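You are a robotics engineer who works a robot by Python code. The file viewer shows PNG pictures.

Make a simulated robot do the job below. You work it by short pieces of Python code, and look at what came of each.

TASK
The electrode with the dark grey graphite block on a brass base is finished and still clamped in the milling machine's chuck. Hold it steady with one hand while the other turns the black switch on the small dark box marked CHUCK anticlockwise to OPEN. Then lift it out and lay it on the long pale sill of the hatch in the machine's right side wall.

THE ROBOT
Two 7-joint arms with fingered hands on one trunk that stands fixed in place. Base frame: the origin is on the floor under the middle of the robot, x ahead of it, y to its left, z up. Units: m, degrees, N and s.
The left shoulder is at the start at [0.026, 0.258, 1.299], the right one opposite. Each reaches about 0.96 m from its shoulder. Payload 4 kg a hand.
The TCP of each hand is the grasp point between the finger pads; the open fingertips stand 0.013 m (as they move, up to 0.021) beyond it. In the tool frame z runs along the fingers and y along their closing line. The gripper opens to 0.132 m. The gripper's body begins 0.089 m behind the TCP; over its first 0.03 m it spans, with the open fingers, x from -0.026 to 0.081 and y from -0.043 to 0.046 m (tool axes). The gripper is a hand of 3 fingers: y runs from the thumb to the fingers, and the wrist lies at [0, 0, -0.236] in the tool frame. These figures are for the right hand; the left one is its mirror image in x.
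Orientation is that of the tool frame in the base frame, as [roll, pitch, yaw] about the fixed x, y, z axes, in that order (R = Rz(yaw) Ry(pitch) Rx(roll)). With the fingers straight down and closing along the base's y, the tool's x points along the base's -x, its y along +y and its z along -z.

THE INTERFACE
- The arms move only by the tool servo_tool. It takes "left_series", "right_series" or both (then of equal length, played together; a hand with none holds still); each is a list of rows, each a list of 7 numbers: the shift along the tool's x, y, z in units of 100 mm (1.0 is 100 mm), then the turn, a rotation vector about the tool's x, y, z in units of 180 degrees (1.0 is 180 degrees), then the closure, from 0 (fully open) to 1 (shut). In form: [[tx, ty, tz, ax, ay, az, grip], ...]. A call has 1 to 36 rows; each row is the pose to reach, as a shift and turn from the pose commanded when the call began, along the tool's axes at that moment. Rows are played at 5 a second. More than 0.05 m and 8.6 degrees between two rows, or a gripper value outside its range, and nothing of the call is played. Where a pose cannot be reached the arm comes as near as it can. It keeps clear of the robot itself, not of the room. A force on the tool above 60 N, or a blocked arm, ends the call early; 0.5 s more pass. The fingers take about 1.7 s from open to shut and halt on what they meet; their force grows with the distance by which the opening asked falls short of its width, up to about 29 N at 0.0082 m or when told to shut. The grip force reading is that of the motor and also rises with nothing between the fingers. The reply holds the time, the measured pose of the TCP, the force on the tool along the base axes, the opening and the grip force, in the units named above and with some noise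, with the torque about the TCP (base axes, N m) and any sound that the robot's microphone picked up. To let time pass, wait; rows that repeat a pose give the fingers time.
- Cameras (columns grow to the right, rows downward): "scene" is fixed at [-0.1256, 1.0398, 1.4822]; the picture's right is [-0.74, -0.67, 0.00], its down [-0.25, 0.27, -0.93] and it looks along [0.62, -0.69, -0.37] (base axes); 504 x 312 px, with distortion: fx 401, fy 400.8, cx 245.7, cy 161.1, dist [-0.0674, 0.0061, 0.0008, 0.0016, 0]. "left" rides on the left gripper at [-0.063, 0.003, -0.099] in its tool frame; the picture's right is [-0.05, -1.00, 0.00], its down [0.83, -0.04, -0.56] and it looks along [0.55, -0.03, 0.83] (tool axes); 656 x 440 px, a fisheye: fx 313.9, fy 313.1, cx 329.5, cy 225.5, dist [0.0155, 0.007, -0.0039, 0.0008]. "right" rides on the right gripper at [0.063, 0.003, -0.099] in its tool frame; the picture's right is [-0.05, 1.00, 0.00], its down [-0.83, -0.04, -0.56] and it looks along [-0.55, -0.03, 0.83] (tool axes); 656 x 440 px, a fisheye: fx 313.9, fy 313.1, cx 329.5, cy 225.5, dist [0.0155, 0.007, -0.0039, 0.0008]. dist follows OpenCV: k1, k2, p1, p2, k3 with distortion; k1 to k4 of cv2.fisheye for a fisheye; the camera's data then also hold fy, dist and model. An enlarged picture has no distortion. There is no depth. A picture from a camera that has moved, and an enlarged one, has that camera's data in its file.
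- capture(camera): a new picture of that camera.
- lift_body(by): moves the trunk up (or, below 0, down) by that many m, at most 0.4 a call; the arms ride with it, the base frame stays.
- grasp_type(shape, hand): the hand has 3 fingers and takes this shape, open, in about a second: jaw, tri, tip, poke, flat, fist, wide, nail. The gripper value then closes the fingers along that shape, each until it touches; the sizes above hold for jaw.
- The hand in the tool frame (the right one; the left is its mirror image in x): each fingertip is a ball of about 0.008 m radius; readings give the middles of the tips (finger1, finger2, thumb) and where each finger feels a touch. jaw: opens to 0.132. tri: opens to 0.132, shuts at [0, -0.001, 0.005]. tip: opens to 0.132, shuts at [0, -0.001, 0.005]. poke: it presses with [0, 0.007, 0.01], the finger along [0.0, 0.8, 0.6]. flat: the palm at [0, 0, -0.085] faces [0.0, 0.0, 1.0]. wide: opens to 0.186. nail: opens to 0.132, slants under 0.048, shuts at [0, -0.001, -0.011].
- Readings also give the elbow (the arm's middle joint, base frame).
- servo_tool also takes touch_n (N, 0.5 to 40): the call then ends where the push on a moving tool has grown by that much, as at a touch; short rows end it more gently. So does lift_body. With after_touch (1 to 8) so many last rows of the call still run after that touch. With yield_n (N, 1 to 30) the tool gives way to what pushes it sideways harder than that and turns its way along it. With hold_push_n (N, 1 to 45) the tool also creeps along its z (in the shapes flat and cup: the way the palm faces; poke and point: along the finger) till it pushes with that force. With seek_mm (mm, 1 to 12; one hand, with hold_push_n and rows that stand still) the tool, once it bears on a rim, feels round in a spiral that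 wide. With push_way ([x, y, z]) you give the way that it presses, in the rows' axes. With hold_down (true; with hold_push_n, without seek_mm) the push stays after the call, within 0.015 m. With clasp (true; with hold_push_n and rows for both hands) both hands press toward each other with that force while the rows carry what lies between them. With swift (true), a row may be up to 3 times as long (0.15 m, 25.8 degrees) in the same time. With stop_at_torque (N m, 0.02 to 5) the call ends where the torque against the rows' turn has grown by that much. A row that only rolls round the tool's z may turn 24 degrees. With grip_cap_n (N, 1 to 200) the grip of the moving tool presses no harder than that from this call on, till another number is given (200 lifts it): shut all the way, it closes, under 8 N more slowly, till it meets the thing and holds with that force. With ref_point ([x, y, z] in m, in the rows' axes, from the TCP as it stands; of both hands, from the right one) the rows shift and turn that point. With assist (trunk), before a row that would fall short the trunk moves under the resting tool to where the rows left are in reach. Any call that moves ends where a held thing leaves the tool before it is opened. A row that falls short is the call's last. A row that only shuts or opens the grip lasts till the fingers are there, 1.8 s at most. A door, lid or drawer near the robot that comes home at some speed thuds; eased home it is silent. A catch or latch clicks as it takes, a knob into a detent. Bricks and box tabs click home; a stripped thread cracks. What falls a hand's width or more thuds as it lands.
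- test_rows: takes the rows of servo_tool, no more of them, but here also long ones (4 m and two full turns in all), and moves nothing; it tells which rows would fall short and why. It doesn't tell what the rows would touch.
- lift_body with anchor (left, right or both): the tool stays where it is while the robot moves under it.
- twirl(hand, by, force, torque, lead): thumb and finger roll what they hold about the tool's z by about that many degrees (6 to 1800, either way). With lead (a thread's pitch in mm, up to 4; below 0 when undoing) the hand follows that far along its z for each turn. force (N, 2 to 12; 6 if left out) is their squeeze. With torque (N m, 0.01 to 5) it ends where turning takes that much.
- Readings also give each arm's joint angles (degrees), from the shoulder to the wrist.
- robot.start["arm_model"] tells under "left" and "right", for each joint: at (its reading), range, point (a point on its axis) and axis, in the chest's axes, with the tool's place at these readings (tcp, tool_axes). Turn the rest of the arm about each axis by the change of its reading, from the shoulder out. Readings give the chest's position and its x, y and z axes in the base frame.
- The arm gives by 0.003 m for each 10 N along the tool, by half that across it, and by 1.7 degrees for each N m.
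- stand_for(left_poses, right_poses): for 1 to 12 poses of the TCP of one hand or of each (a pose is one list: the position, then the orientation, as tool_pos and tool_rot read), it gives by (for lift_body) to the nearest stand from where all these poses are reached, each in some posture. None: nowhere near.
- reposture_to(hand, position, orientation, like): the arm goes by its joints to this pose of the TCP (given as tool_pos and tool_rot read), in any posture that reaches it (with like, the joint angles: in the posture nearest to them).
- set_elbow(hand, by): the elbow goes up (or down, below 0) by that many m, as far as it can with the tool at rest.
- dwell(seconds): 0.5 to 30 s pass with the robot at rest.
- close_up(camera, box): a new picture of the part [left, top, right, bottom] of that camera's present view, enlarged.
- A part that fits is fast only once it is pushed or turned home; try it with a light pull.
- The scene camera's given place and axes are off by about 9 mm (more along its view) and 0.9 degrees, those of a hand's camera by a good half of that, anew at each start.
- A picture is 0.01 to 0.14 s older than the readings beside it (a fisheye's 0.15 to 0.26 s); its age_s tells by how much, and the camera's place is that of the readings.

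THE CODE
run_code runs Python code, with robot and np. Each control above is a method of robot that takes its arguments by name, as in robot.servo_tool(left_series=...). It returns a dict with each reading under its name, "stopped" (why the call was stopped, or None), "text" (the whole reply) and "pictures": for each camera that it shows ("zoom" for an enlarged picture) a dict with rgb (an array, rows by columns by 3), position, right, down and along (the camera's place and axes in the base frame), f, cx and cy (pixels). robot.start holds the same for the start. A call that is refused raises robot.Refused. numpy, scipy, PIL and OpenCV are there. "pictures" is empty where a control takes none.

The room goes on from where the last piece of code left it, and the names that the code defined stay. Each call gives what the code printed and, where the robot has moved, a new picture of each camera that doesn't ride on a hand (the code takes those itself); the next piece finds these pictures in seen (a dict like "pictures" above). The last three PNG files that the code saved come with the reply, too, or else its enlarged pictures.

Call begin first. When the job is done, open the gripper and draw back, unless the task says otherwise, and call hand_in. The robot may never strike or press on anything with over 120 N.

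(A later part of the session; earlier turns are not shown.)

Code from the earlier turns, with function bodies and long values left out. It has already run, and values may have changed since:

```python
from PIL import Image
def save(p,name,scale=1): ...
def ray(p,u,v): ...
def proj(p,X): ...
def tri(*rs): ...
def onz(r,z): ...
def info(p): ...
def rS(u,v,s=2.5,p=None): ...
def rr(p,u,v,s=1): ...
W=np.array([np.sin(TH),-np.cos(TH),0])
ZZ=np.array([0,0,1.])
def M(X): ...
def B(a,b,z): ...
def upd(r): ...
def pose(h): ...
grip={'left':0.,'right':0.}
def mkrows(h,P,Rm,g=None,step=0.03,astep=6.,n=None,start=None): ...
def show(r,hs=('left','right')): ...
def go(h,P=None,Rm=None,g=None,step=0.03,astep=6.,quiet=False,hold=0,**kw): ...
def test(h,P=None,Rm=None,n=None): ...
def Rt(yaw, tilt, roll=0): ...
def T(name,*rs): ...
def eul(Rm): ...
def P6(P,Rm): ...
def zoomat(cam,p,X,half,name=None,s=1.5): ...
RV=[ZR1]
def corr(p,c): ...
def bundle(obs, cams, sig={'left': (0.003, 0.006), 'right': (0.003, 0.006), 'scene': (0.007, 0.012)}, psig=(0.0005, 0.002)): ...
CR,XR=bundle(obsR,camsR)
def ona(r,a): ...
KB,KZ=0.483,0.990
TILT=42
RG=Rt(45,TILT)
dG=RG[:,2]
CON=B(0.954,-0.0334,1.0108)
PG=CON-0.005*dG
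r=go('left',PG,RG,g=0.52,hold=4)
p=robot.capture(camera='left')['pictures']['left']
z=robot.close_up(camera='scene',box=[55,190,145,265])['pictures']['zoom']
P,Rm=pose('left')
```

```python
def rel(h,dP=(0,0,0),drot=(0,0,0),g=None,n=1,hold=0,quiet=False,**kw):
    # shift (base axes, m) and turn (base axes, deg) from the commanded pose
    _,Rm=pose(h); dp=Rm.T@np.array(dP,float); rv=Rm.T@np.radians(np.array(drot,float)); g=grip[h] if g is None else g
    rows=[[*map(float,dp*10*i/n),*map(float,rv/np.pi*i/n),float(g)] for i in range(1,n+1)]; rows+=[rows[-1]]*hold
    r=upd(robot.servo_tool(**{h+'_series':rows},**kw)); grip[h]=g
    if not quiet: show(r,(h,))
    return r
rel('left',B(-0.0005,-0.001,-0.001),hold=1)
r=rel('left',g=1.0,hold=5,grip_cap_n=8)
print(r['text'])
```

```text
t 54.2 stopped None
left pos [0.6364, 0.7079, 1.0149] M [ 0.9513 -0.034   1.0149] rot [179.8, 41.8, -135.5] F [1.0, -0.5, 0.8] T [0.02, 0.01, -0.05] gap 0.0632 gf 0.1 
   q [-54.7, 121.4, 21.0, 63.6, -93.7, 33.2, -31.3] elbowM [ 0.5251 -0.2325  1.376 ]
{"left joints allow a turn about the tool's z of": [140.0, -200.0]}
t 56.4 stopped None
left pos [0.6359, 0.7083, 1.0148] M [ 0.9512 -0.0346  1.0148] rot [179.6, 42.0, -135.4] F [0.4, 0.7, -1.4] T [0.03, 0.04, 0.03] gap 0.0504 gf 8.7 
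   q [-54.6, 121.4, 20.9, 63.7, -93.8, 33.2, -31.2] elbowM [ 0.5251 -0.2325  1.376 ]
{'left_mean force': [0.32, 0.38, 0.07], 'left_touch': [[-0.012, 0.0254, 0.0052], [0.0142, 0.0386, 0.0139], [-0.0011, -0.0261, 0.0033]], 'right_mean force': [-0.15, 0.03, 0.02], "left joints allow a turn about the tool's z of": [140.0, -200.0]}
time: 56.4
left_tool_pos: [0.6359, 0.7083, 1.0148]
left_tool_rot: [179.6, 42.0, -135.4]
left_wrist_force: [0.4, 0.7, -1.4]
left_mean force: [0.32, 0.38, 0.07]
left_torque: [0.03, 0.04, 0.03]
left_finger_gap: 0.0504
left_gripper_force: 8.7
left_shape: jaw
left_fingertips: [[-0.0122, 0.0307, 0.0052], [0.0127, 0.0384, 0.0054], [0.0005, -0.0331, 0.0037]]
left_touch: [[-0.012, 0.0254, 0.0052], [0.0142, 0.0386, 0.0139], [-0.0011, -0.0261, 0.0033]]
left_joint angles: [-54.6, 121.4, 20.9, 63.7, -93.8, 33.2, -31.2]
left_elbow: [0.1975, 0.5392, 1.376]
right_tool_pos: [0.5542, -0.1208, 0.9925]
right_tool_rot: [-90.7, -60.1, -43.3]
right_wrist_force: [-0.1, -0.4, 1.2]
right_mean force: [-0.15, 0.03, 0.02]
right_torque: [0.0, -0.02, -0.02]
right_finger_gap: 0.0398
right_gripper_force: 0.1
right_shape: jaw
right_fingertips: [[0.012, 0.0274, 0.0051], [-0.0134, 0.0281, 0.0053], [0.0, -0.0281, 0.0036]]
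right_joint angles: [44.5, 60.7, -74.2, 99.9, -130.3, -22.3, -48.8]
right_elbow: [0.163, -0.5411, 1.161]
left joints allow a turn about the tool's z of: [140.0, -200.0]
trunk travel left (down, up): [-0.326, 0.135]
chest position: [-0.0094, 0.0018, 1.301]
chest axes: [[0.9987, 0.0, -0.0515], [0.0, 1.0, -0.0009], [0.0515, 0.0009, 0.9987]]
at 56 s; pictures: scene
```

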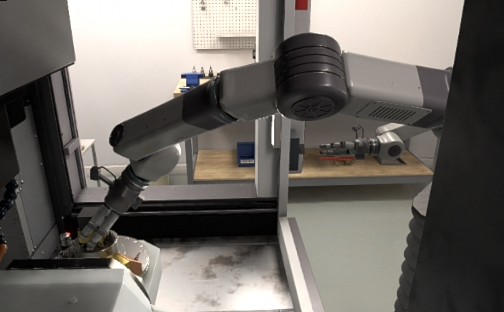

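```python
rel('left',g=0.48,hold=3,quiet=True)
rel('left',B(0.0,0.0003,0.002),drot=-3.0*W,hold=2)
r=rel('left',g=1.0,hold=5,grip_cap_n=8)
print(r['left_fingertips'])
P,Rm=pose('left'); print([M(P+Rm@np.array(t)) for t in r['left_touch'] if t is not None])
z=robot.close_up(camera='scene',box=[55,190,145,265])['pictures']['zoom']; save(z,'z1.png',2)
```

```text
t 58.9 stopped None
left pos [0.637, 0.7081, 1.0172] M [ 0.9519 -0.0337  1.0172] rot [179.9, 39.0, -135.1] F [0.7, -0.7, 0.0] T [-0.01, 0.03, 0.01] gap 0.0682 gf 0.0 
   q [-56.0, 120.7, 23.4, 61.3, -87.8, 35.4, -38.1] elbowM [ 0.5295 -0.233   1.3697]
{'left_mean force': [0.14, -0.05, 0.05], 'right_mean force': [-0.57, -0.15, -0.07], "left joints allow a turn about the tool's z of": [130.0, -210.0]}
t 61.3 stopped None
left pos [0.6369, 0.7082, 1.0169] M [ 0.9519 -0.0338  1.0169] rot [-179.9, 39.1, -134.9] F [1.3, 0.4, 0.1] T [0.02, 0.0, 0.02] gap 0.0472 gf 7.8 
   q [-55.9, 120.7, 23.3, 61.3, -87.9, 35.3, -37.9] elbowM [ 0.5295 -0.233   1.3697]
{'left_mean force': [0.42, 0.33, 0.01], 'left_touch': [[-0.0129, 0.0258, 0.0046], [0.012, 0.0258, 0.0045], [-0.0003, -0.0253, 0.0034]], 'right_mean force': [0.08, 0.03, 0.16], "left joints allow a turn about the tool's z of": [130.0, -210.0]}
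[[-0.0123, 0.0324, 0.0052], [0.0121, 0.0321, 0.0053], [-0.0003, -0.0318, 0.0035]]
[array([ 0.9652, -0.0594,  1.0214]), array([ 0.9458, -0.0597,  1.0058]), array([ 0.9538, -0.0085,  1.0145])]
at 61 s; pictures: scene, z1.png
```

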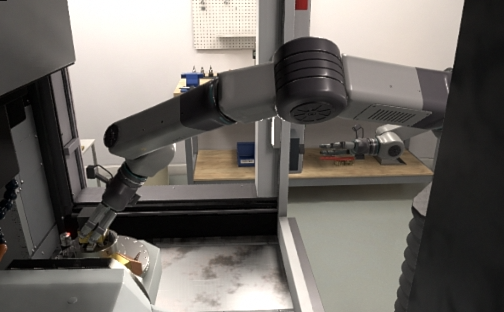

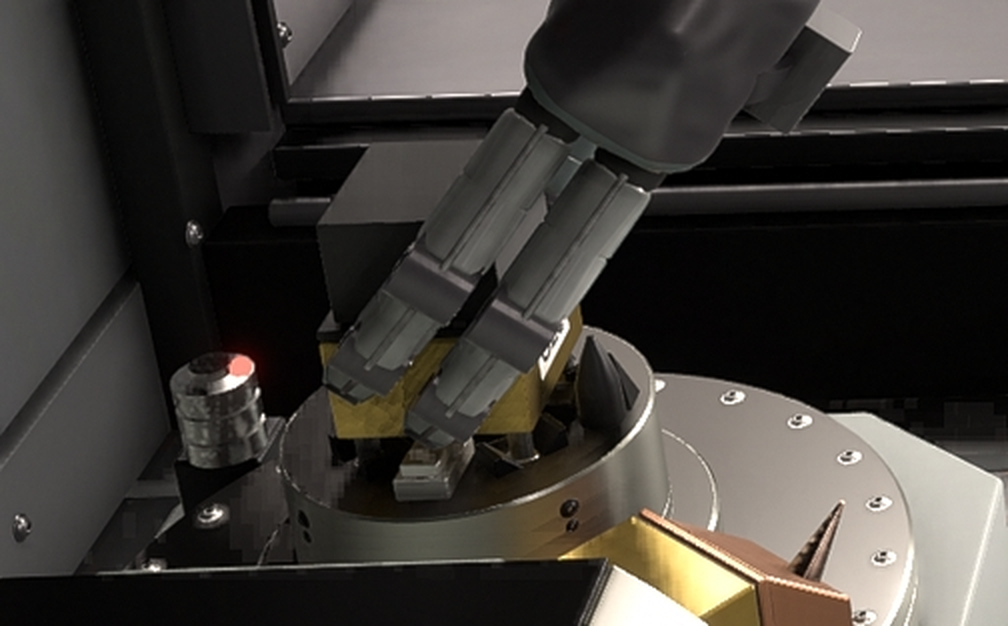

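```python
r=rel('left',g=1.0,hold=5,grip_cap_n=28)
print(r['left_fingertips'])
RK=Rt(45,90,-150)
KC=B(0.384,KB,KZ); U2=RK[:,2]
r=go('right',KC-0.04*U2,RK,g=0.76,step=0.012,hold=3)
p=robot.capture(camera='right')['pictures']['right']; save(p,'r.png',1.5)
zk=zoomat('right',p,KC,90,'z1.png')
q=corr(zk,CR['right']); print(proj(q,[XR['mark_out'],XR['mark_in'],XR['fin_end']])*1.5)
P,Rm=pose('right'); print([M(P+Rm@np.array(t)) for t in r['right_fingertips']])
```

```text
t 62.6 stopped None
left pos [0.6384, 0.7077, 1.0161] M [ 0.9525 -0.0324  1.0161] rot [179.9, 39.0, -135.0] F [1.7, 1.1, 0.1] T [0.01, 0.02, -0.02] gap 0.0459 gf 28.1 
   q [-56.0, 120.7, 23.3, 61.3, -87.9, 35.3, -37.9] elbowM [ 0.5295 -0.233   1.3697]
{'left_mean force': [1.81, 0.69, 0.2], 'left_touch': [[-0.0121, 0.0264, 0.0053], [0.0121, 0.0256, 0.0047], [0.0002, -0.0258, 0.0041]], 'right_mean force': [-0.17, -0.32, -0.05], "left joints allow a turn about the tool's z of": [130.0, -210.0]}
[[-0.0116, 0.0305, 0.005], [0.012, 0.031, 0.0054], [0.0002, -0.0312, 0.0046]]
t 64.9 stopped None
right pos [0.5853, -0.0882, 0.9884] M [0.3431 0.4823 0.9884] rot [-89.4, -60.2, -45.8] F [0.3, 0.2, 0.7] T [-0.01, -0.03, -0.03] gap 0.031 gf 0.2 
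   q [44.3, 53.4, -72.0, 94.6, -129.1, -20.0, -51.8] elbowM [-0.2389  0.4885  1.1377]
{'left_mean force': [2.4, 0.13, 0.0], 'left_touch': [[-0.0122, 0.0254, 0.0053], [0.0122, 0.0263, 0.0055], [0.0007, -0.0247, 0.004]], 'right_mean force': [-0.06, -0.14, 0.03], "right joints allow a turn about the tool's z of": [230.0, -140.0]}
[[480.4018 410.7601]
 [489.5529 533.7783]
 [503.7644 722.5509]]
[array([0.3475, 0.5093, 0.9865]), array([0.3482, 0.4976, 0.9662]), array([0.3469, 0.4616, 1.0008])]
at 65 s; pictures: scene, r.png, z1.png
```

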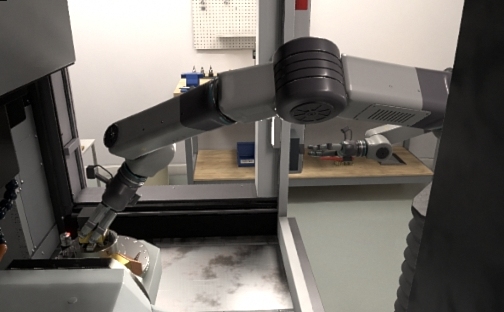

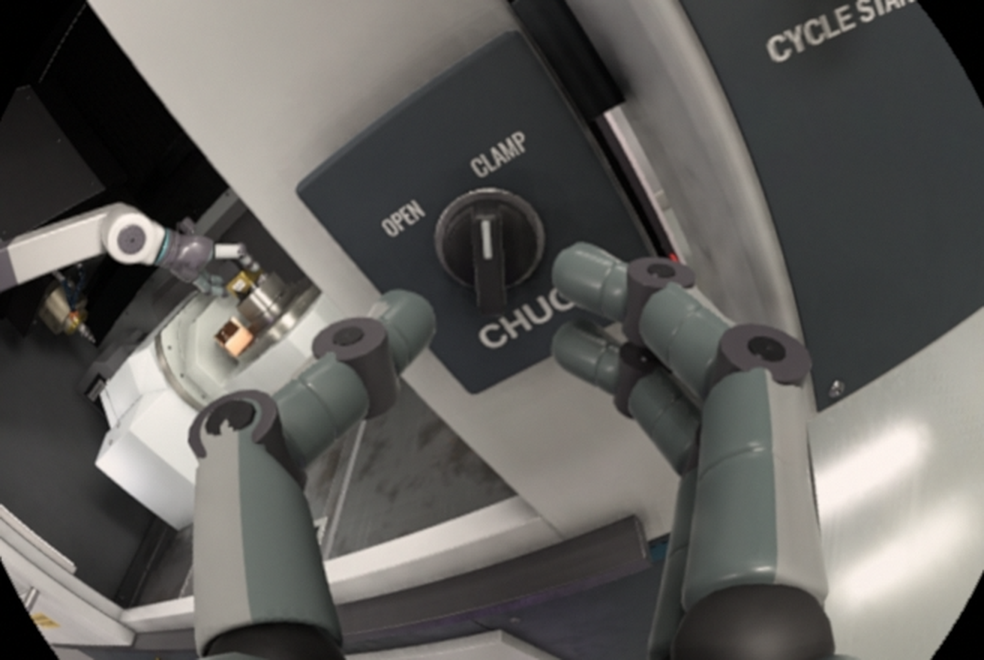

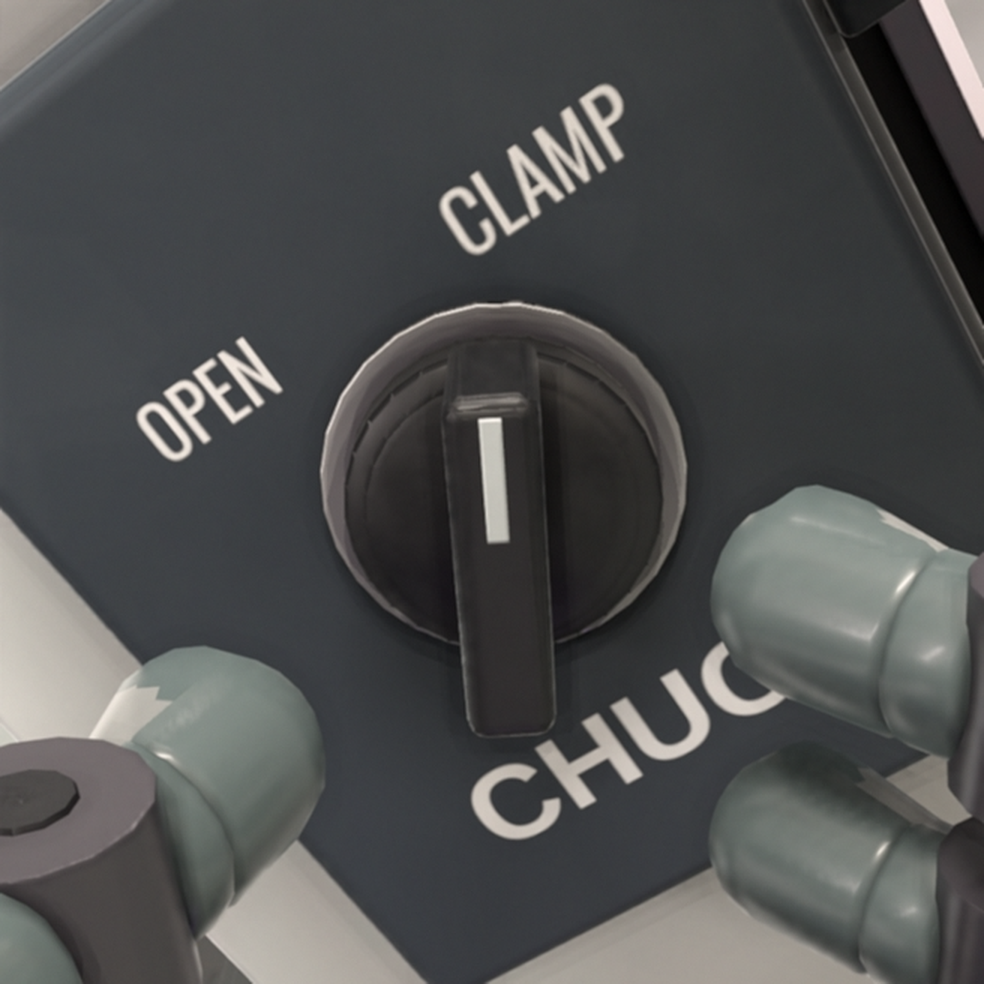

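```python
q1=corr(RV[1],CR['right']); q3=corr(RV[3],CR['right']); qk=corr(zk,CR['right'])
T('fin base corner',rr(q1,518,661,1.5),rr(qk,449,350,1.5))
r=go('right',B(0.3765,KB,KZ),RK,step=0.005,hold=2,touch_n=3)
r=rel('right',g=1.0,hold=4,grip_cap_n=10)
print(r['right_fingertips'])
P,Rm=pose('right'); print([M(P+Rm@np.array(t)) for t in r.get('right_touch',[]) if t is not None])
p=robot.capture(camera='right')['pictures']['right']
zk2=zoomat('right',p,KC,90,'z1.png')
```

```text
fin base corner [ 0.6244 -0.0562  1.0059] M [0.3933 0.4882 1.0059] [0.0003, 0.0003]
t 66.9 stopped None
right pos [0.6118, -0.0627, 0.9889] M [0.3799 0.4836 0.9889] rot [-90.5, -60.2, -44.7] F [0.1, 0.1, 0.5] T [0.01, 0.04, 0.0] gap 0.031 gf 0.0 
   q [47.1, 48.3, -72.3, 90.5, -129.7, -17.3, -51.0] elbowM [-0.2112  0.4881  1.128 ]
{'left_mean force': [2.2, 0.06, 0.11], 'left_touch': [[-0.0119, 0.0258, 0.0054], [0.0127, 0.026, 0.0051], [0.0004, -0.0247, 0.0042]], 'right_mean force': [-0.19, -0.32, 0.18], "right joints allow a turn about the tool's z of": [230.0, -150.0]}
t 69.3 stopped None
right pos [0.61, -0.0636, 0.9903] M [0.378  0.483  0.9903] rot [-90.4, -60.2, -44.7] F [-2.3, -0.2, 0.9] T [0.0, 0.02, 0.03] gap 0.0067 gf 10.0 
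   q [47.1, 48.4, -72.5, 90.6, -129.8, -17.3, -50.9] elbowM [-0.2081  0.4925  1.1285]
{'left_mean force': [2.74, -0.18, -0.13], 'left_touch': [[-0.0114, 0.0261, 0.0056], [0.011, 0.0259, 0.0049], [0.0006, -0.0249, 0.0036]], 'right_mean force': [-1.29, -0.22, 0.48], 'right_touch': [[0.0125, 0.0042, 0.0053], [-0.0106, 0.0037, 0.0055], [-0.0002, -0.0072, 0.0057]], "right joints allow a turn about the tool's z of": [230.0, -150.0]}
[[0.0119, 0.0095, 0.0053], [-0.0129, 0.0103, 0.0053], [-0.0007, -0.0122, 0.0034]]
[array([0.3831, 0.4929, 0.999 ]), array([0.3835, 0.481 , 0.9792]), array([0.3838, 0.4767, 0.9937])]
at 69 s; pictures: scene, z1.png
```

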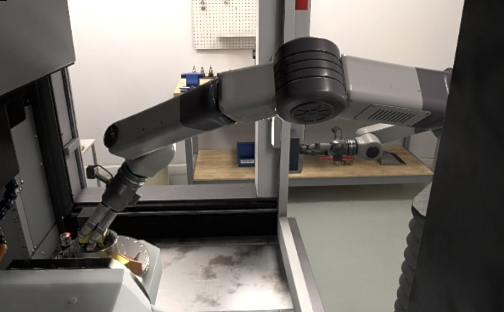

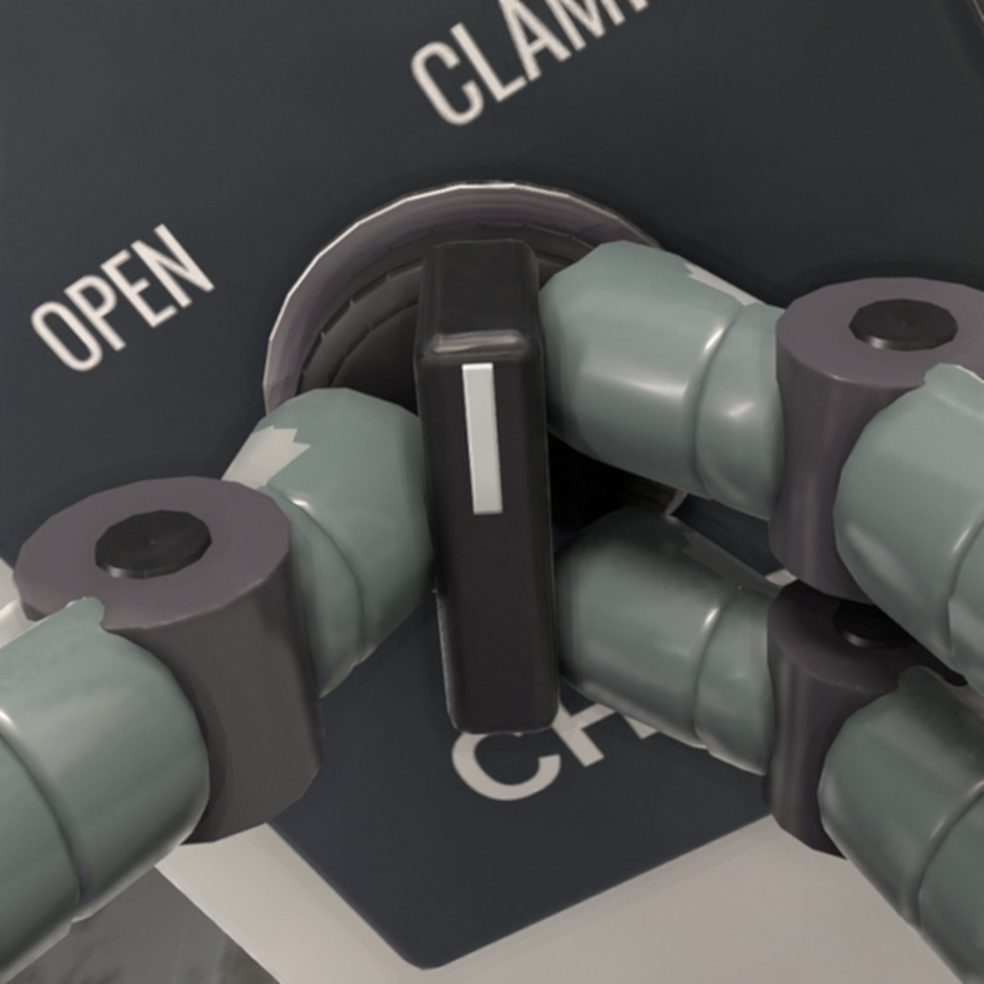

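```python
rel('right',-0.001*U2,g=1.0,hold=2,grip_cap_n=20)
rows=[[0,0,0,0,0,-(60*i/20)/180,1.0] for i in range(1,21)]; rows+=[rows[-1]]*2
r=upd(robot.servo_tool(right_series=rows,stop_at_torque=0.4,ref_point=[0,-0.001,0])); show(r)
print(r['text'][:300])
p=robot.capture(camera='right')['pictures']['right']
zk2=zoomat('right',p,KC,90,'z1.png')
z=robot.close_up(camera='scene',box=[55,190,145,265])['pictures']['zoom']; save(z,'z2.png',2)
```

```text
t 70.3 stopped None
right pos [0.61, -0.0635, 0.9903] M [0.3781 0.4829 0.9903] rot [-90.4, -60.2, -44.7] F [-0.6, 1.8, 2.8] T [0.03, -0.02, 0.01] gap 0.0062 gf 20.0 
   q [47.0, 48.4, -72.3, 90.6, -129.7, -17.3, -51.1] elbowM [-0.2092  0.4901  1.1298]
{'left_mean force': [2.15, -0.34, -0.06], 'left_touch': [[-0.0127, 0.0258, 0.0053], [0.0122, 0.0262, 0.0052], [-0.0004, -0.0248, 0.0038]], 'right_mean force': [-0.36, 1.37, 1.61], 'right_touch': [[0.0125, 0.0046, 0.0047], [-0.0101, 0.0048, 0.0032], [-0.0002, -0.0054, 0.0035]], "right joints allow a turn about the tool's z of": [230.0, -150.0]}
t 74.8 stopped None
left pos [0.638, 0.7079, 1.0162] M [ 0.9524 -0.0328  1.0162] rot [-179.9, 39.0, -135.0] F [0.8, -0.5, 0.5] T [-0.01, -0.01, 0.05] gap 0.0459 gf 28.5 
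   q [-55.8, 120.7, 23.2, 61.5, -88.1, 35.3, -37.7] elbowM [ 0.5297 -0.2353  1.3697]
right pos [0.6089, -0.0633, 0.9909] M [0.3774 0.482  0.9909] rot [90.6, -60.3, 134.7] F [1.7, 3.2, 1.3] T [0.0, -0.07, -0.02] gap 0.0055 gf 20.0 
   q [42.1, 47.8, -64.7, 92.4, -142.1, -13.6, -101.1] elbowM [-0.2165  0.4839  1.1162]
{'left_mean force': [0.48, -0.82, 0.38], 'left_touch': [[-0.0122, 0.0266, 0.0053], [0.0122, 0.0265, 0.0046], [-0.0005, -0.0252, 0.0038]], 'right_mean force': [1.22, 4.05, -0.39], 'right_touch': [[0.0117, 0.004, 0.0048], [-0.0108, 0.0032, 0.0048], [0.0001, -0.0051, 0.004]], "right joints allow a turn about the tool's z of": [290.0, -90.0], 'heard': 'click'}
time: 74.8
left_tool_pos: [0.638, 0.7079, 1.0162]
left_tool_rot: [-179.9, 39.0, -135.0]
left_wrist_force: [0.8, -0.5, 0.5]
left_mean force: [0.48, -0.82, 0.38]
left_torque: [-0.01, -0.01, 0.05]
left_finger_gap: 0.0459
left_gripper_force: 28.5
left_shape: jaw
left_fingertips: [[-0.0116, 0.0305, 0.005
at 75 s; pictures: scene, z1.png, z2.png
```

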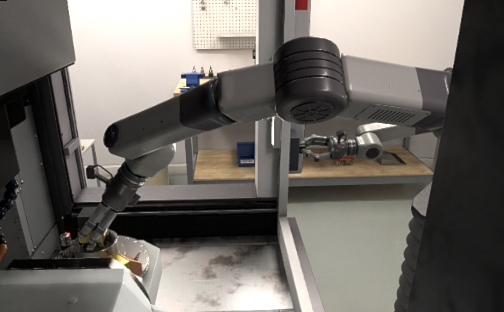

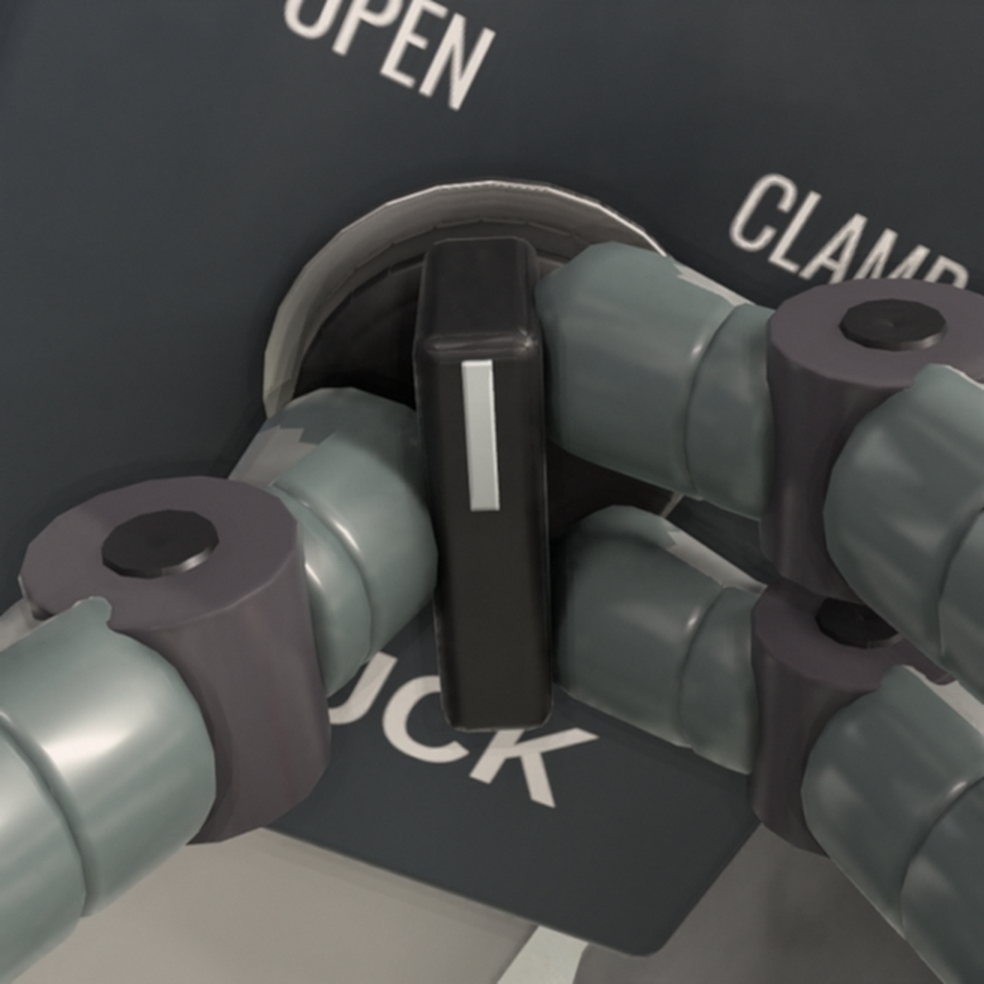

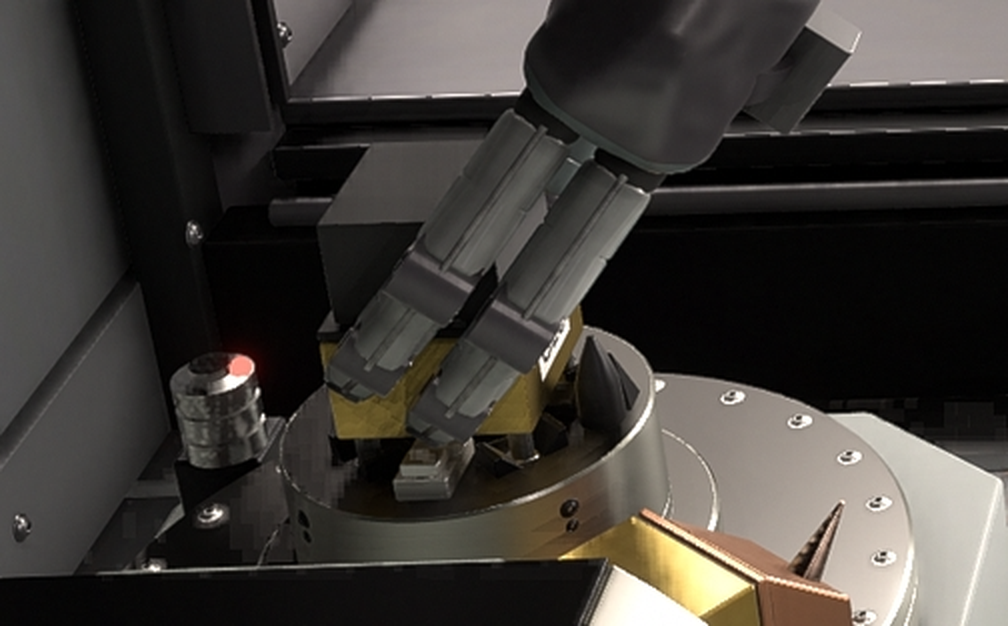

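```python
rel('right',g=0.75,hold=3)
rel('right',-0.08*U2,n=6,hold=2)
p=robot.capture(camera='right')['pictures']['right']
zk3=zoomat('right',p,KC,80,'z1.png')
r=upd(robot.dwell(seconds=1.0)); show(r,('left',))
```

```text
t 77.2 stopped None
right pos [0.6091, -0.0634, 0.991] M [0.3775 0.4822 0.991 ] rot [90.6, -60.3, 134.8] F [-1.0, 0.5, -0.8] T [-0.02, 0.02, 0.0] gap 0.0324 gf 0.0 
   q [42.2, 47.7, -64.7, 92.4, -142.1, -13.5, -101.0] elbowM [-0.2153  0.4796  1.1169]
{'left_mean force': [0.58, 0.23, -0.1], 'left_touch': [[-0.0124, 0.0253, 0.0046], [0.012, 0.0259, 0.005], [-0.0001, -0.0243, 0.0041]], 'right_mean force': [-0.04, 0.31, 0.33], "right joints allow a turn about the tool's z of": [290.0, -90.0]}
t 78.9 stopped None
right pos [0.5529, -0.1229, 0.9912] M [0.2957 0.4831 0.9912] rot [90.6, -60.3, 134.8] F [-0.2, -0.3, -0.4] T [0.02, -0.02, 0.01] gap 0.0324 gf 0.1 
   q [34.9, 59.9, -62.2, 101.7, -139.1, -18.4, -103.0] elbowM [-0.2865  0.4773  1.1428]
{'left_mean force': [0.9, 0.91, 0.09], 'left_touch': [[-0.0119, 0.0261, 0.0049], [0.0129, 0.0264, 0.005], [0.0002, -0.0242, 0.004]], 'right_mean force': [0.16, -0.13, -0.03], "right joints allow a turn about the tool's z of": [290.0, -90.0]}
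t 79.9 stopped None
left pos [0.6379, 0.7078, 1.0162] M [ 0.9523 -0.0328  1.0162] rot [-179.9, 39.0, -135.0] F [0.8, 1.0, 0.3] T [-0.04, 0.0, -0.02] gap 0.0459 gf 27.9 
   q [-56.0, 120.7, 23.3, 61.3, -87.8, 35.3, -38.0] elbowM [ 0.5283 -0.2353  1.3724]
{'left_mean force': [0.84, 0.73, -0.07], 'left_touch': [[-0.012, 0.0257, 0.004], [0.0116, 0.026, 0.005], [-0.0003, -0.025, 0.0041]], 'right_mean force': [0.01, 0.06, 0.18]}
at 80 s; pictures: scene, z1.png
```

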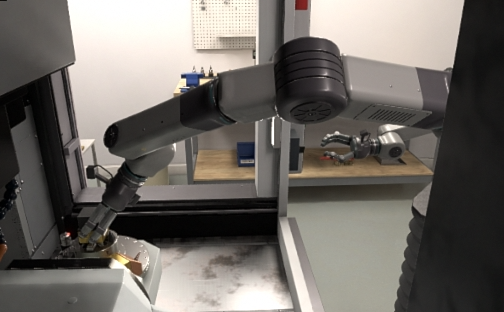

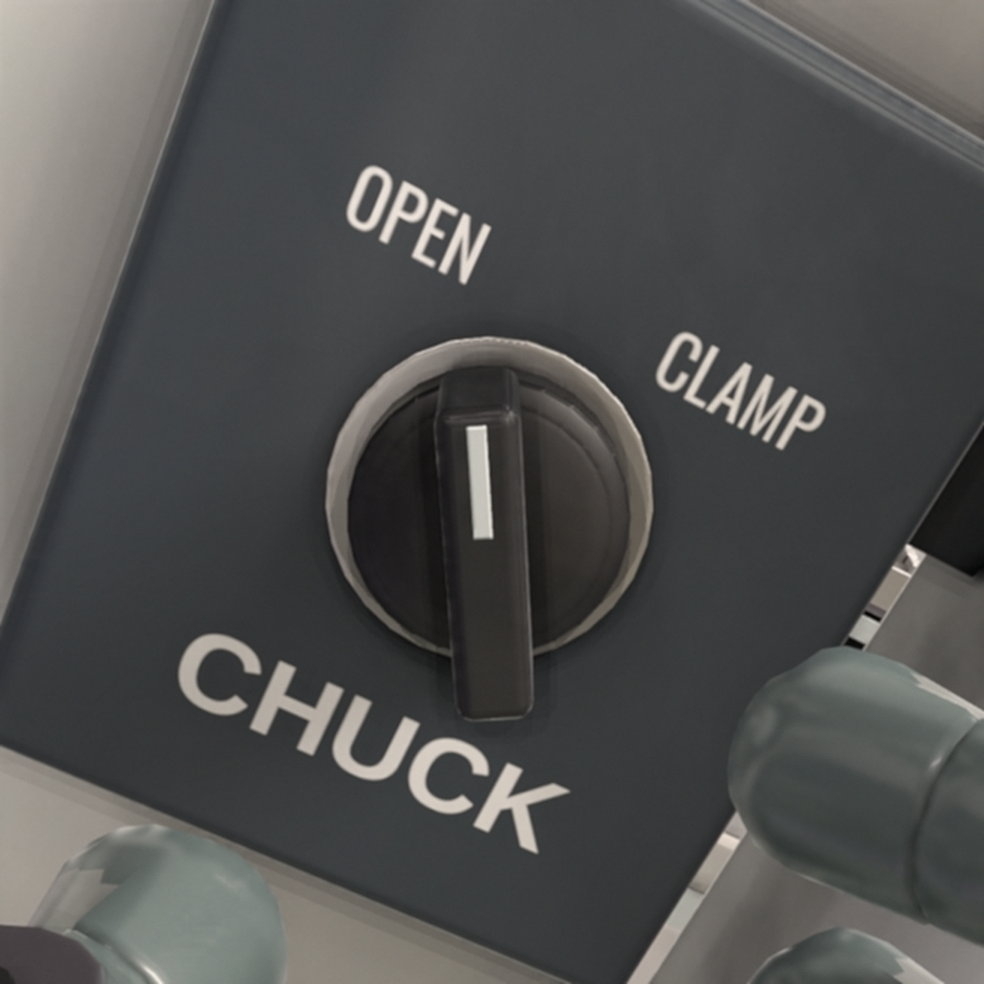

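```python
Lg=robot.capture(camera='left')['pictures']['left']
r=rel('left',[0,0,0.008],n=8,hold=3,touch_n=14)
z=robot.close_up(camera='scene',box=[55,180,145,255])['pictures']['zoom']; save(z,'z2.png',2)
```

```text
t 82.3 stopped None
left pos [0.6373, 0.7088, 1.0208] M [ 0.9526 -0.0339  1.0208] rot [-179.8, 39.0, -135.0] F [0.5, -1.6, -9.0] T [-0.03, 0.03, -0.01] gap 0.0459 gf 28.0 
   q [-54.8, 120.4, 23.0, 61.8, -88.0, 35.9, -38.3] elbowM [ 0.5282 -0.2372  1.3737]
{'left_mean force': [0.24, -1.13, -8.39], 'left_touch': [[-0.0119, 0.0268, 0.0049], [0.0126, 0.0258, 0.0049], [-0.0006, -0.0257, 0.0044]], 'right_mean force': [0.39, 0.03, -0.16], "left joints allow a turn about the tool's z of": [130.0, -210.0]}
at 82 s; pictures: scene, z2.png
```

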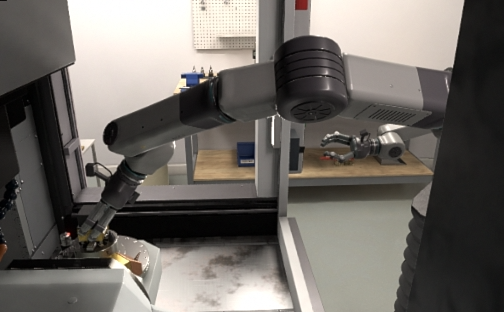

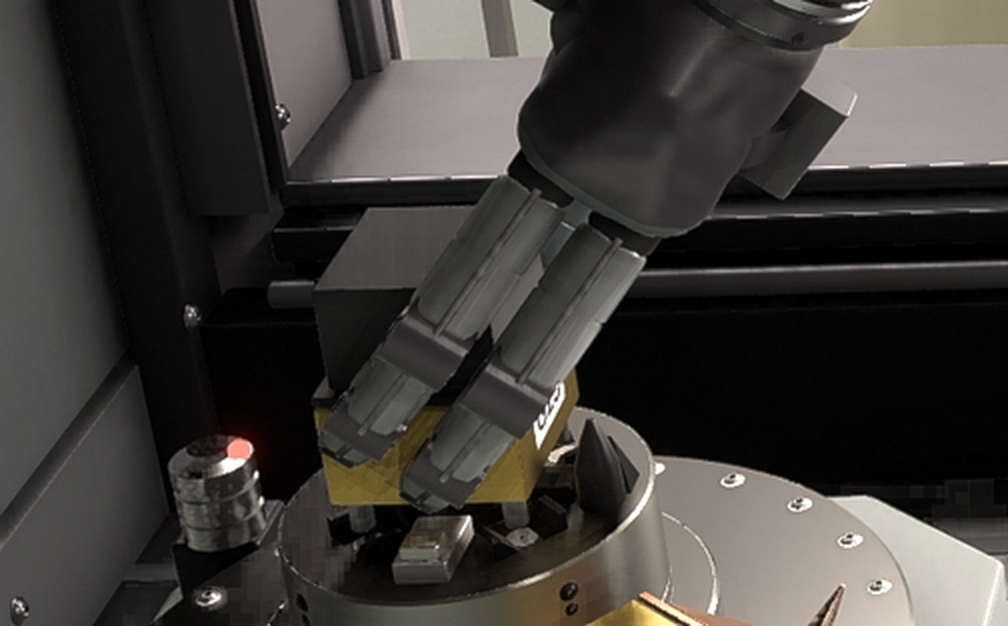

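```python
r=rel('left',[0,0,0.03],n=12,hold=2,touch_n=7)
if r['stopped'] is None:
    r=rel('left',[0,0,0.055],n=14,hold=3,touch_n=7)
z=robot.close_up(camera='scene',box=[45,160,165,260])['pictures']['zoom']; save(z,'z2.png',2)
p=robot.capture(camera='left')['pictures']['left']; save(p,'l.png',1.5)
p=robot.capture(camera='right')['pictures']['right']
zz=zoomat('right',p,pose('left')[0]-0.03*ZZ,40,'z1.png')
```

```text
t 86.1 stopped None
left pos [0.6376, 0.7076, 1.0556] M [ 0.9519 -0.0329  1.0556] rot [179.5, 38.9, -135.4] F [0.2, -0.1, -8.2] T [0.02, 0.01, -0.02] gap 0.0459 gf 27.7 
   q [-49.7, 119.9, 22.1, 63.3, -88.2, 39.6, -39.9] elbowM [ 0.521  -0.2459  1.385 ]
{'left_mean force': [-0.05, -0.09, -8.17], 'left_touch': [[-0.0117, 0.0257, 0.005], [0.0104, 0.0258, 0.0046], [-0.0003, -0.025, 0.005]], 'right_mean force': [0.23, 0.0, 0.11], "left joints allow a turn about the tool's z of": [130.0, -210.0]}
t 89.6 stopped None
left pos [0.6351, 0.7072, 1.1093] M [ 0.9499 -0.0344  1.1093] rot [179.6, 38.9, -135.4] F [-0.2, -0.4, -7.6] T [0.03, -0.02, 0.0] gap 0.0459 gf 28.4 
   q [-42.6, 119.3, 21.5, 64.2, -87.3, 45.0, -43.4] elbowM [ 0.5134 -0.2592  1.4055]
{'left_mean force': [-0.18, 0.02, -8.22], 'left_touch': [[-0.0113, 0.0258, 0.005], [0.0121, 0.0266, 0.0053], [0.0006, -0.0254, 0.0039]], 'right_mean force': [0.26, 0.15, 0.31], "left joints allow a turn about the tool's z of": [120.0, -220.0]}
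Traceback (most recent call last):
  File "code26", line 8, in <module>
    zz=zoomat('right',p,pose('left')[0]-0.03*ZZ,40,'z1.png')
  File "code10", line 8, in zoomat
    z=robot.close_up(camera=cam,box=box)['pictures']['zoom']
      ~~~~~~~~~~~~~~^^^^^^^^^^^^^^^^^^^^
Refused: the box must be [left, top, right, bottom]
at 90 s; pictures: scene, z2.png, l.png
```

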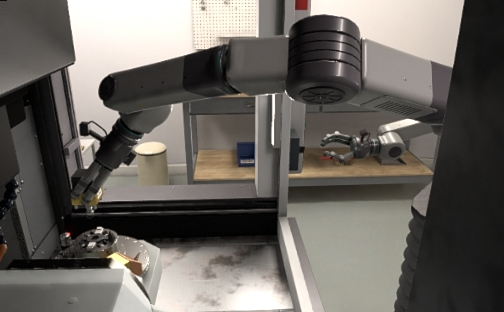

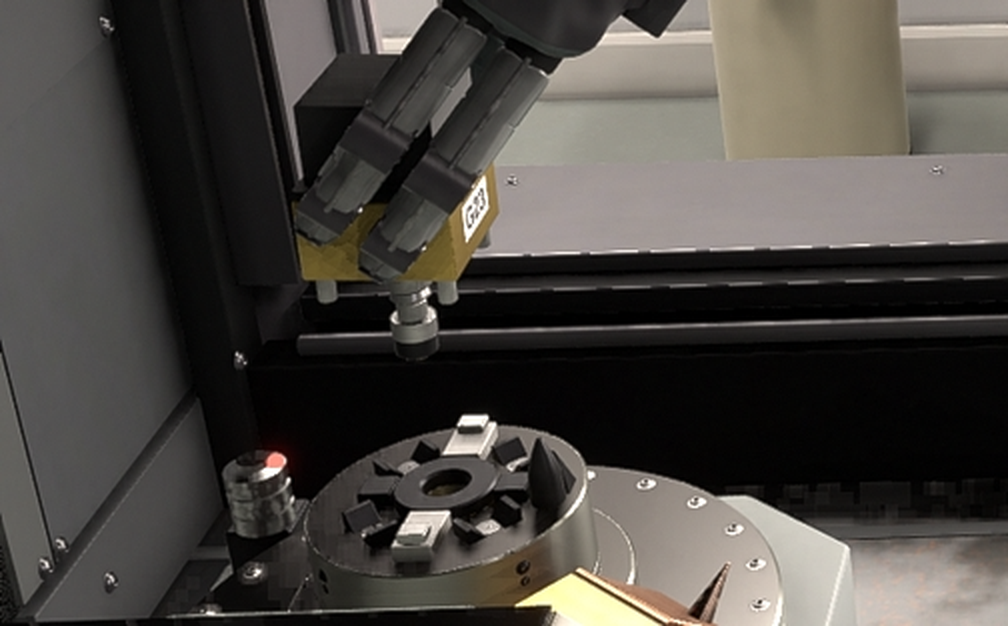

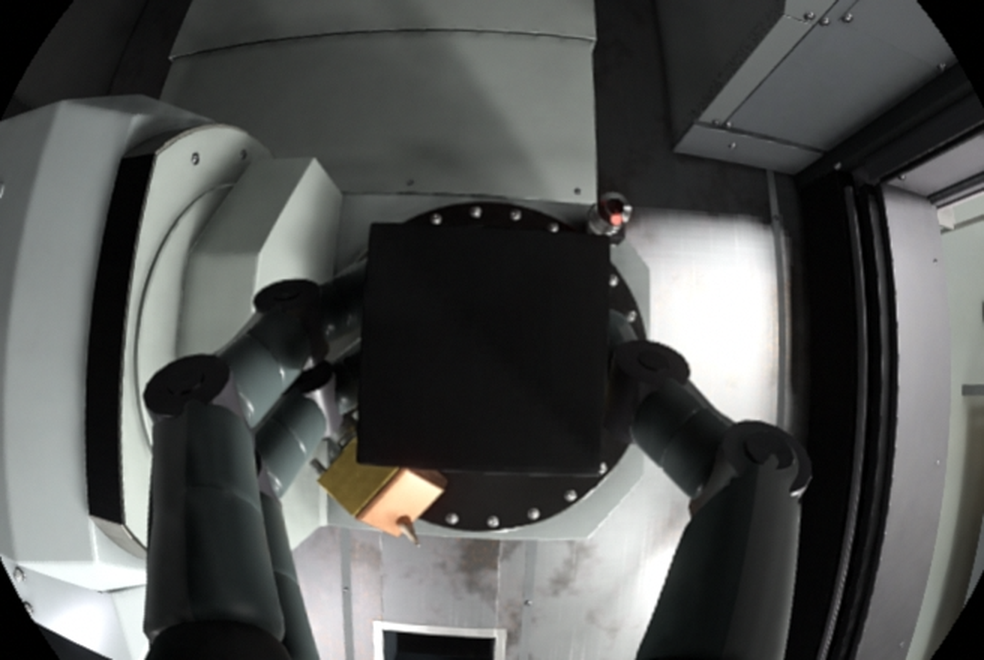

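```python
Lh=robot.capture(camera='left')['pictures']['left']
a=np.concatenate([Lg['rgb'][110:340,210:440],np.clip(Lh['rgb'][110:340,210:440]*1.8,0,255).astype(np.uint8)],1)
Image.fromarray(a).resize((1380,690),Image.LANCZOS).save('cmp.png')
go('right',B(0.20,0.50,1.10),Rt(35,75,-180),hold=1)
r=go('left',B(0.86,0.06,1.14),Rt(38,39),step=0.015,astep=3,hold=3); 
LA=robot.capture(camera='left')['pictures']['left']; save(LA,'l.png',1.5)
```

```text
t 91.6 stopped None
right pos [0.5003, -0.2015, 1.0996] M [0.2026 0.4999 1.0996] rot [179.2, -75.0, 35.7] F [0.4, 0.3, 0.2] T [-0.02, -0.02, -0.02] gap 0.0324 gf 0.1 
   q [-14.2, 61.7, 2.6, 127.3, -110.2, 19.4, -101.4] elbowM [-0.3922  0.3958  1.1384]
{'left_touch': [[-0.0126, 0.0261, 0.0046], [0.0122, 0.0258, 0.0055], [-0.0003, -0.0248, 0.0047]], "right joints allow a turn about the tool's z of": [260.0, -140.0]}
t 94.1 stopped None
left pos [0.641, 0.5776, 1.1409] M [0.8608 0.0599 1.1409] rot [-179.9, 38.9, -141.8] F [0.2, 0.0, -8.1] T [-0.01, 0.0, 0.03] gap 0.0458 gf 27.7 
   q [-33.7, 123.4, 21.0, 81.0, -93.1, 50.1, -32.1] elbowM [ 0.4996 -0.2518  1.4381]
{'left_mean force': [0.3, -0.12, -8.49], 'left_touch': [[-0.0121, 0.0252, 0.0047], [0.0117, 0.0257, 0.0048], [-0.0001, -0.0258, 0.0043]], 'right_mean force': [0.22, -0.28, 0.31], "left joints allow a turn about the tool's z of": [140.0, -200.0]}
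at 94 s; pictures: scene, cmp.png, l.png
```

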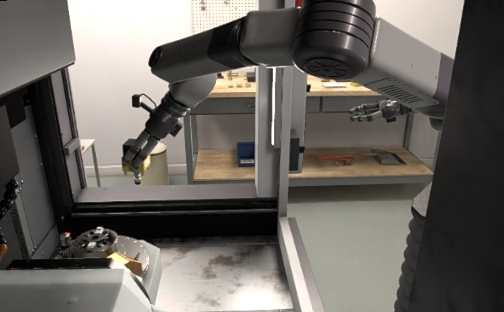

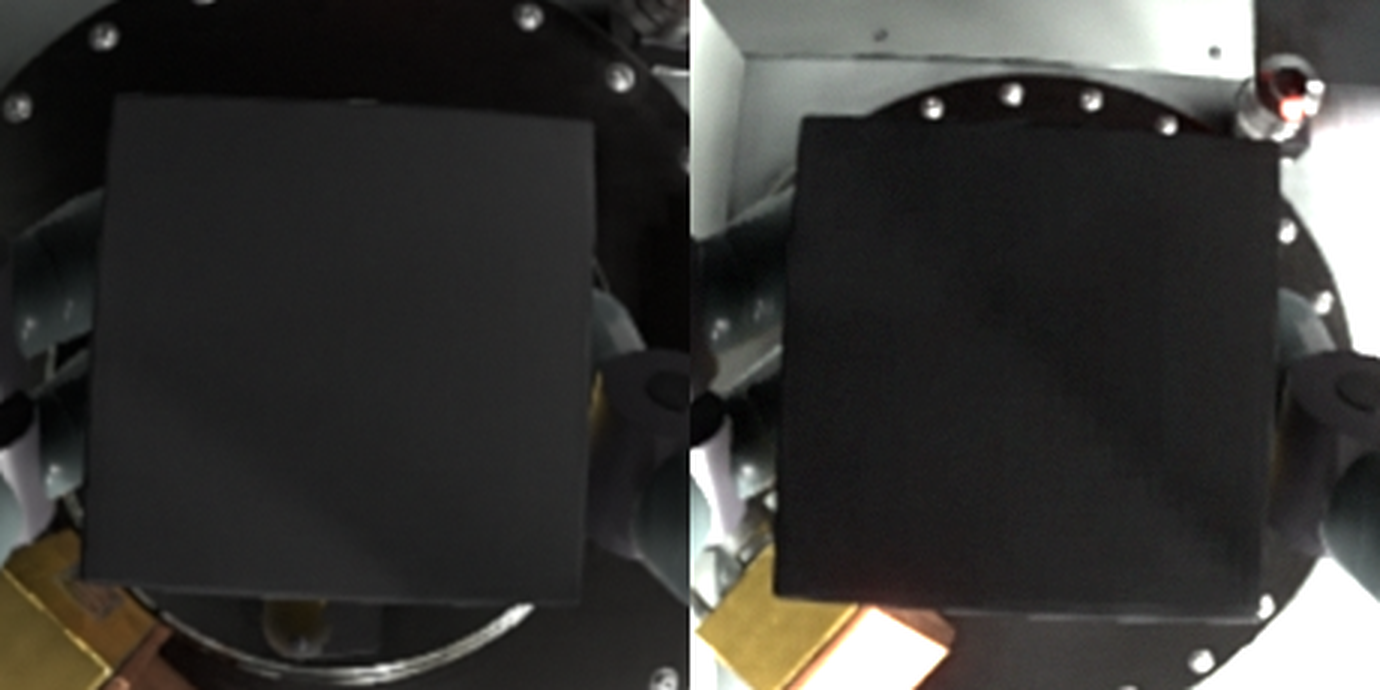

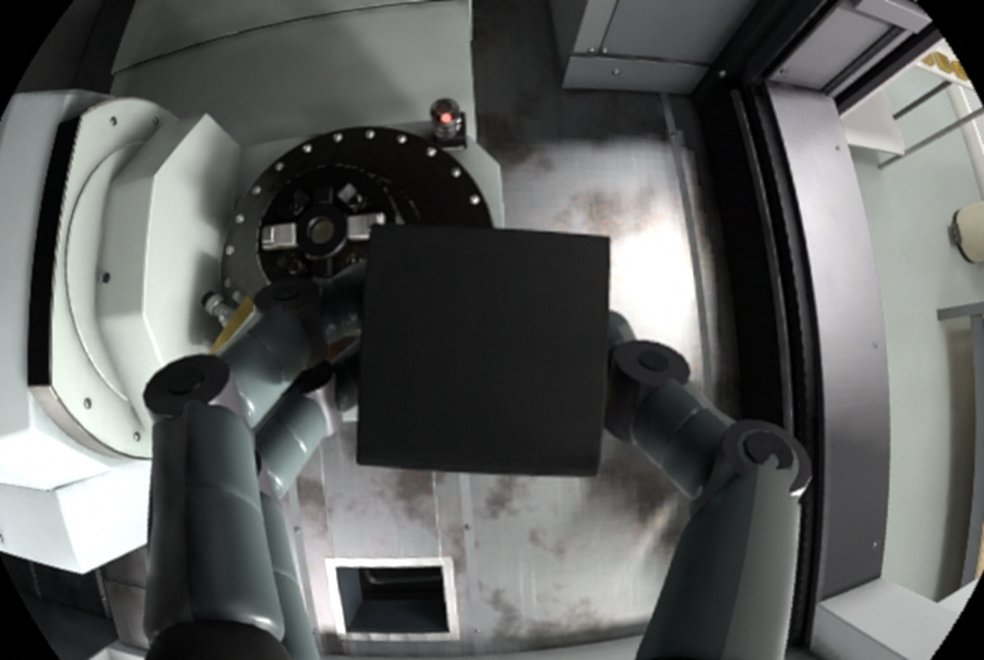

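```python
r=go('left',B(0.80,0.20,1.12),Rt(22,39),step=0.015,astep=3,hold=3); robot.dwell(seconds=0.5)
LB=robot.capture(camera='left')['pictures']['left']; save(LB,'l.png',2)
save(LA,'la.png',2)
Zs3=robot.close_up(camera='scene',box=[60,150,300,250])['pictures']['zoom']; save(Zs3,'z2.png',2.5)
```

```text
t 97.7 stopped None
left pos [0.6997, 0.4363, 1.1199] M [0.7999 0.2002 1.1199] rot [-179.9, 39.3, -158.0] F [0.3, 0.9, -8.9] T [-0.03, -0.04, -0.01] gap 0.0458 gf 27.7 
   q [-45.3, 133.9, 30.0, 81.1, -90.1, 42.4, -34.6] elbowM [ 0.5157 -0.1788  1.4474]
{'left_mean force': [0.09, -0.2, -8.26], 'left_touch': [[-0.0116, 0.0261, 0.0057], [0.0116, 0.0252, 0.0048], [-0.0005, -0.0252, 0.0034]], 'right_mean force': [-0.2, 0.12, -0.13], "left joints allow a turn about the tool's z of": [130.0, -210.0]}
at 98 s; pictures: scene, l.png, la.png, z2.png
```

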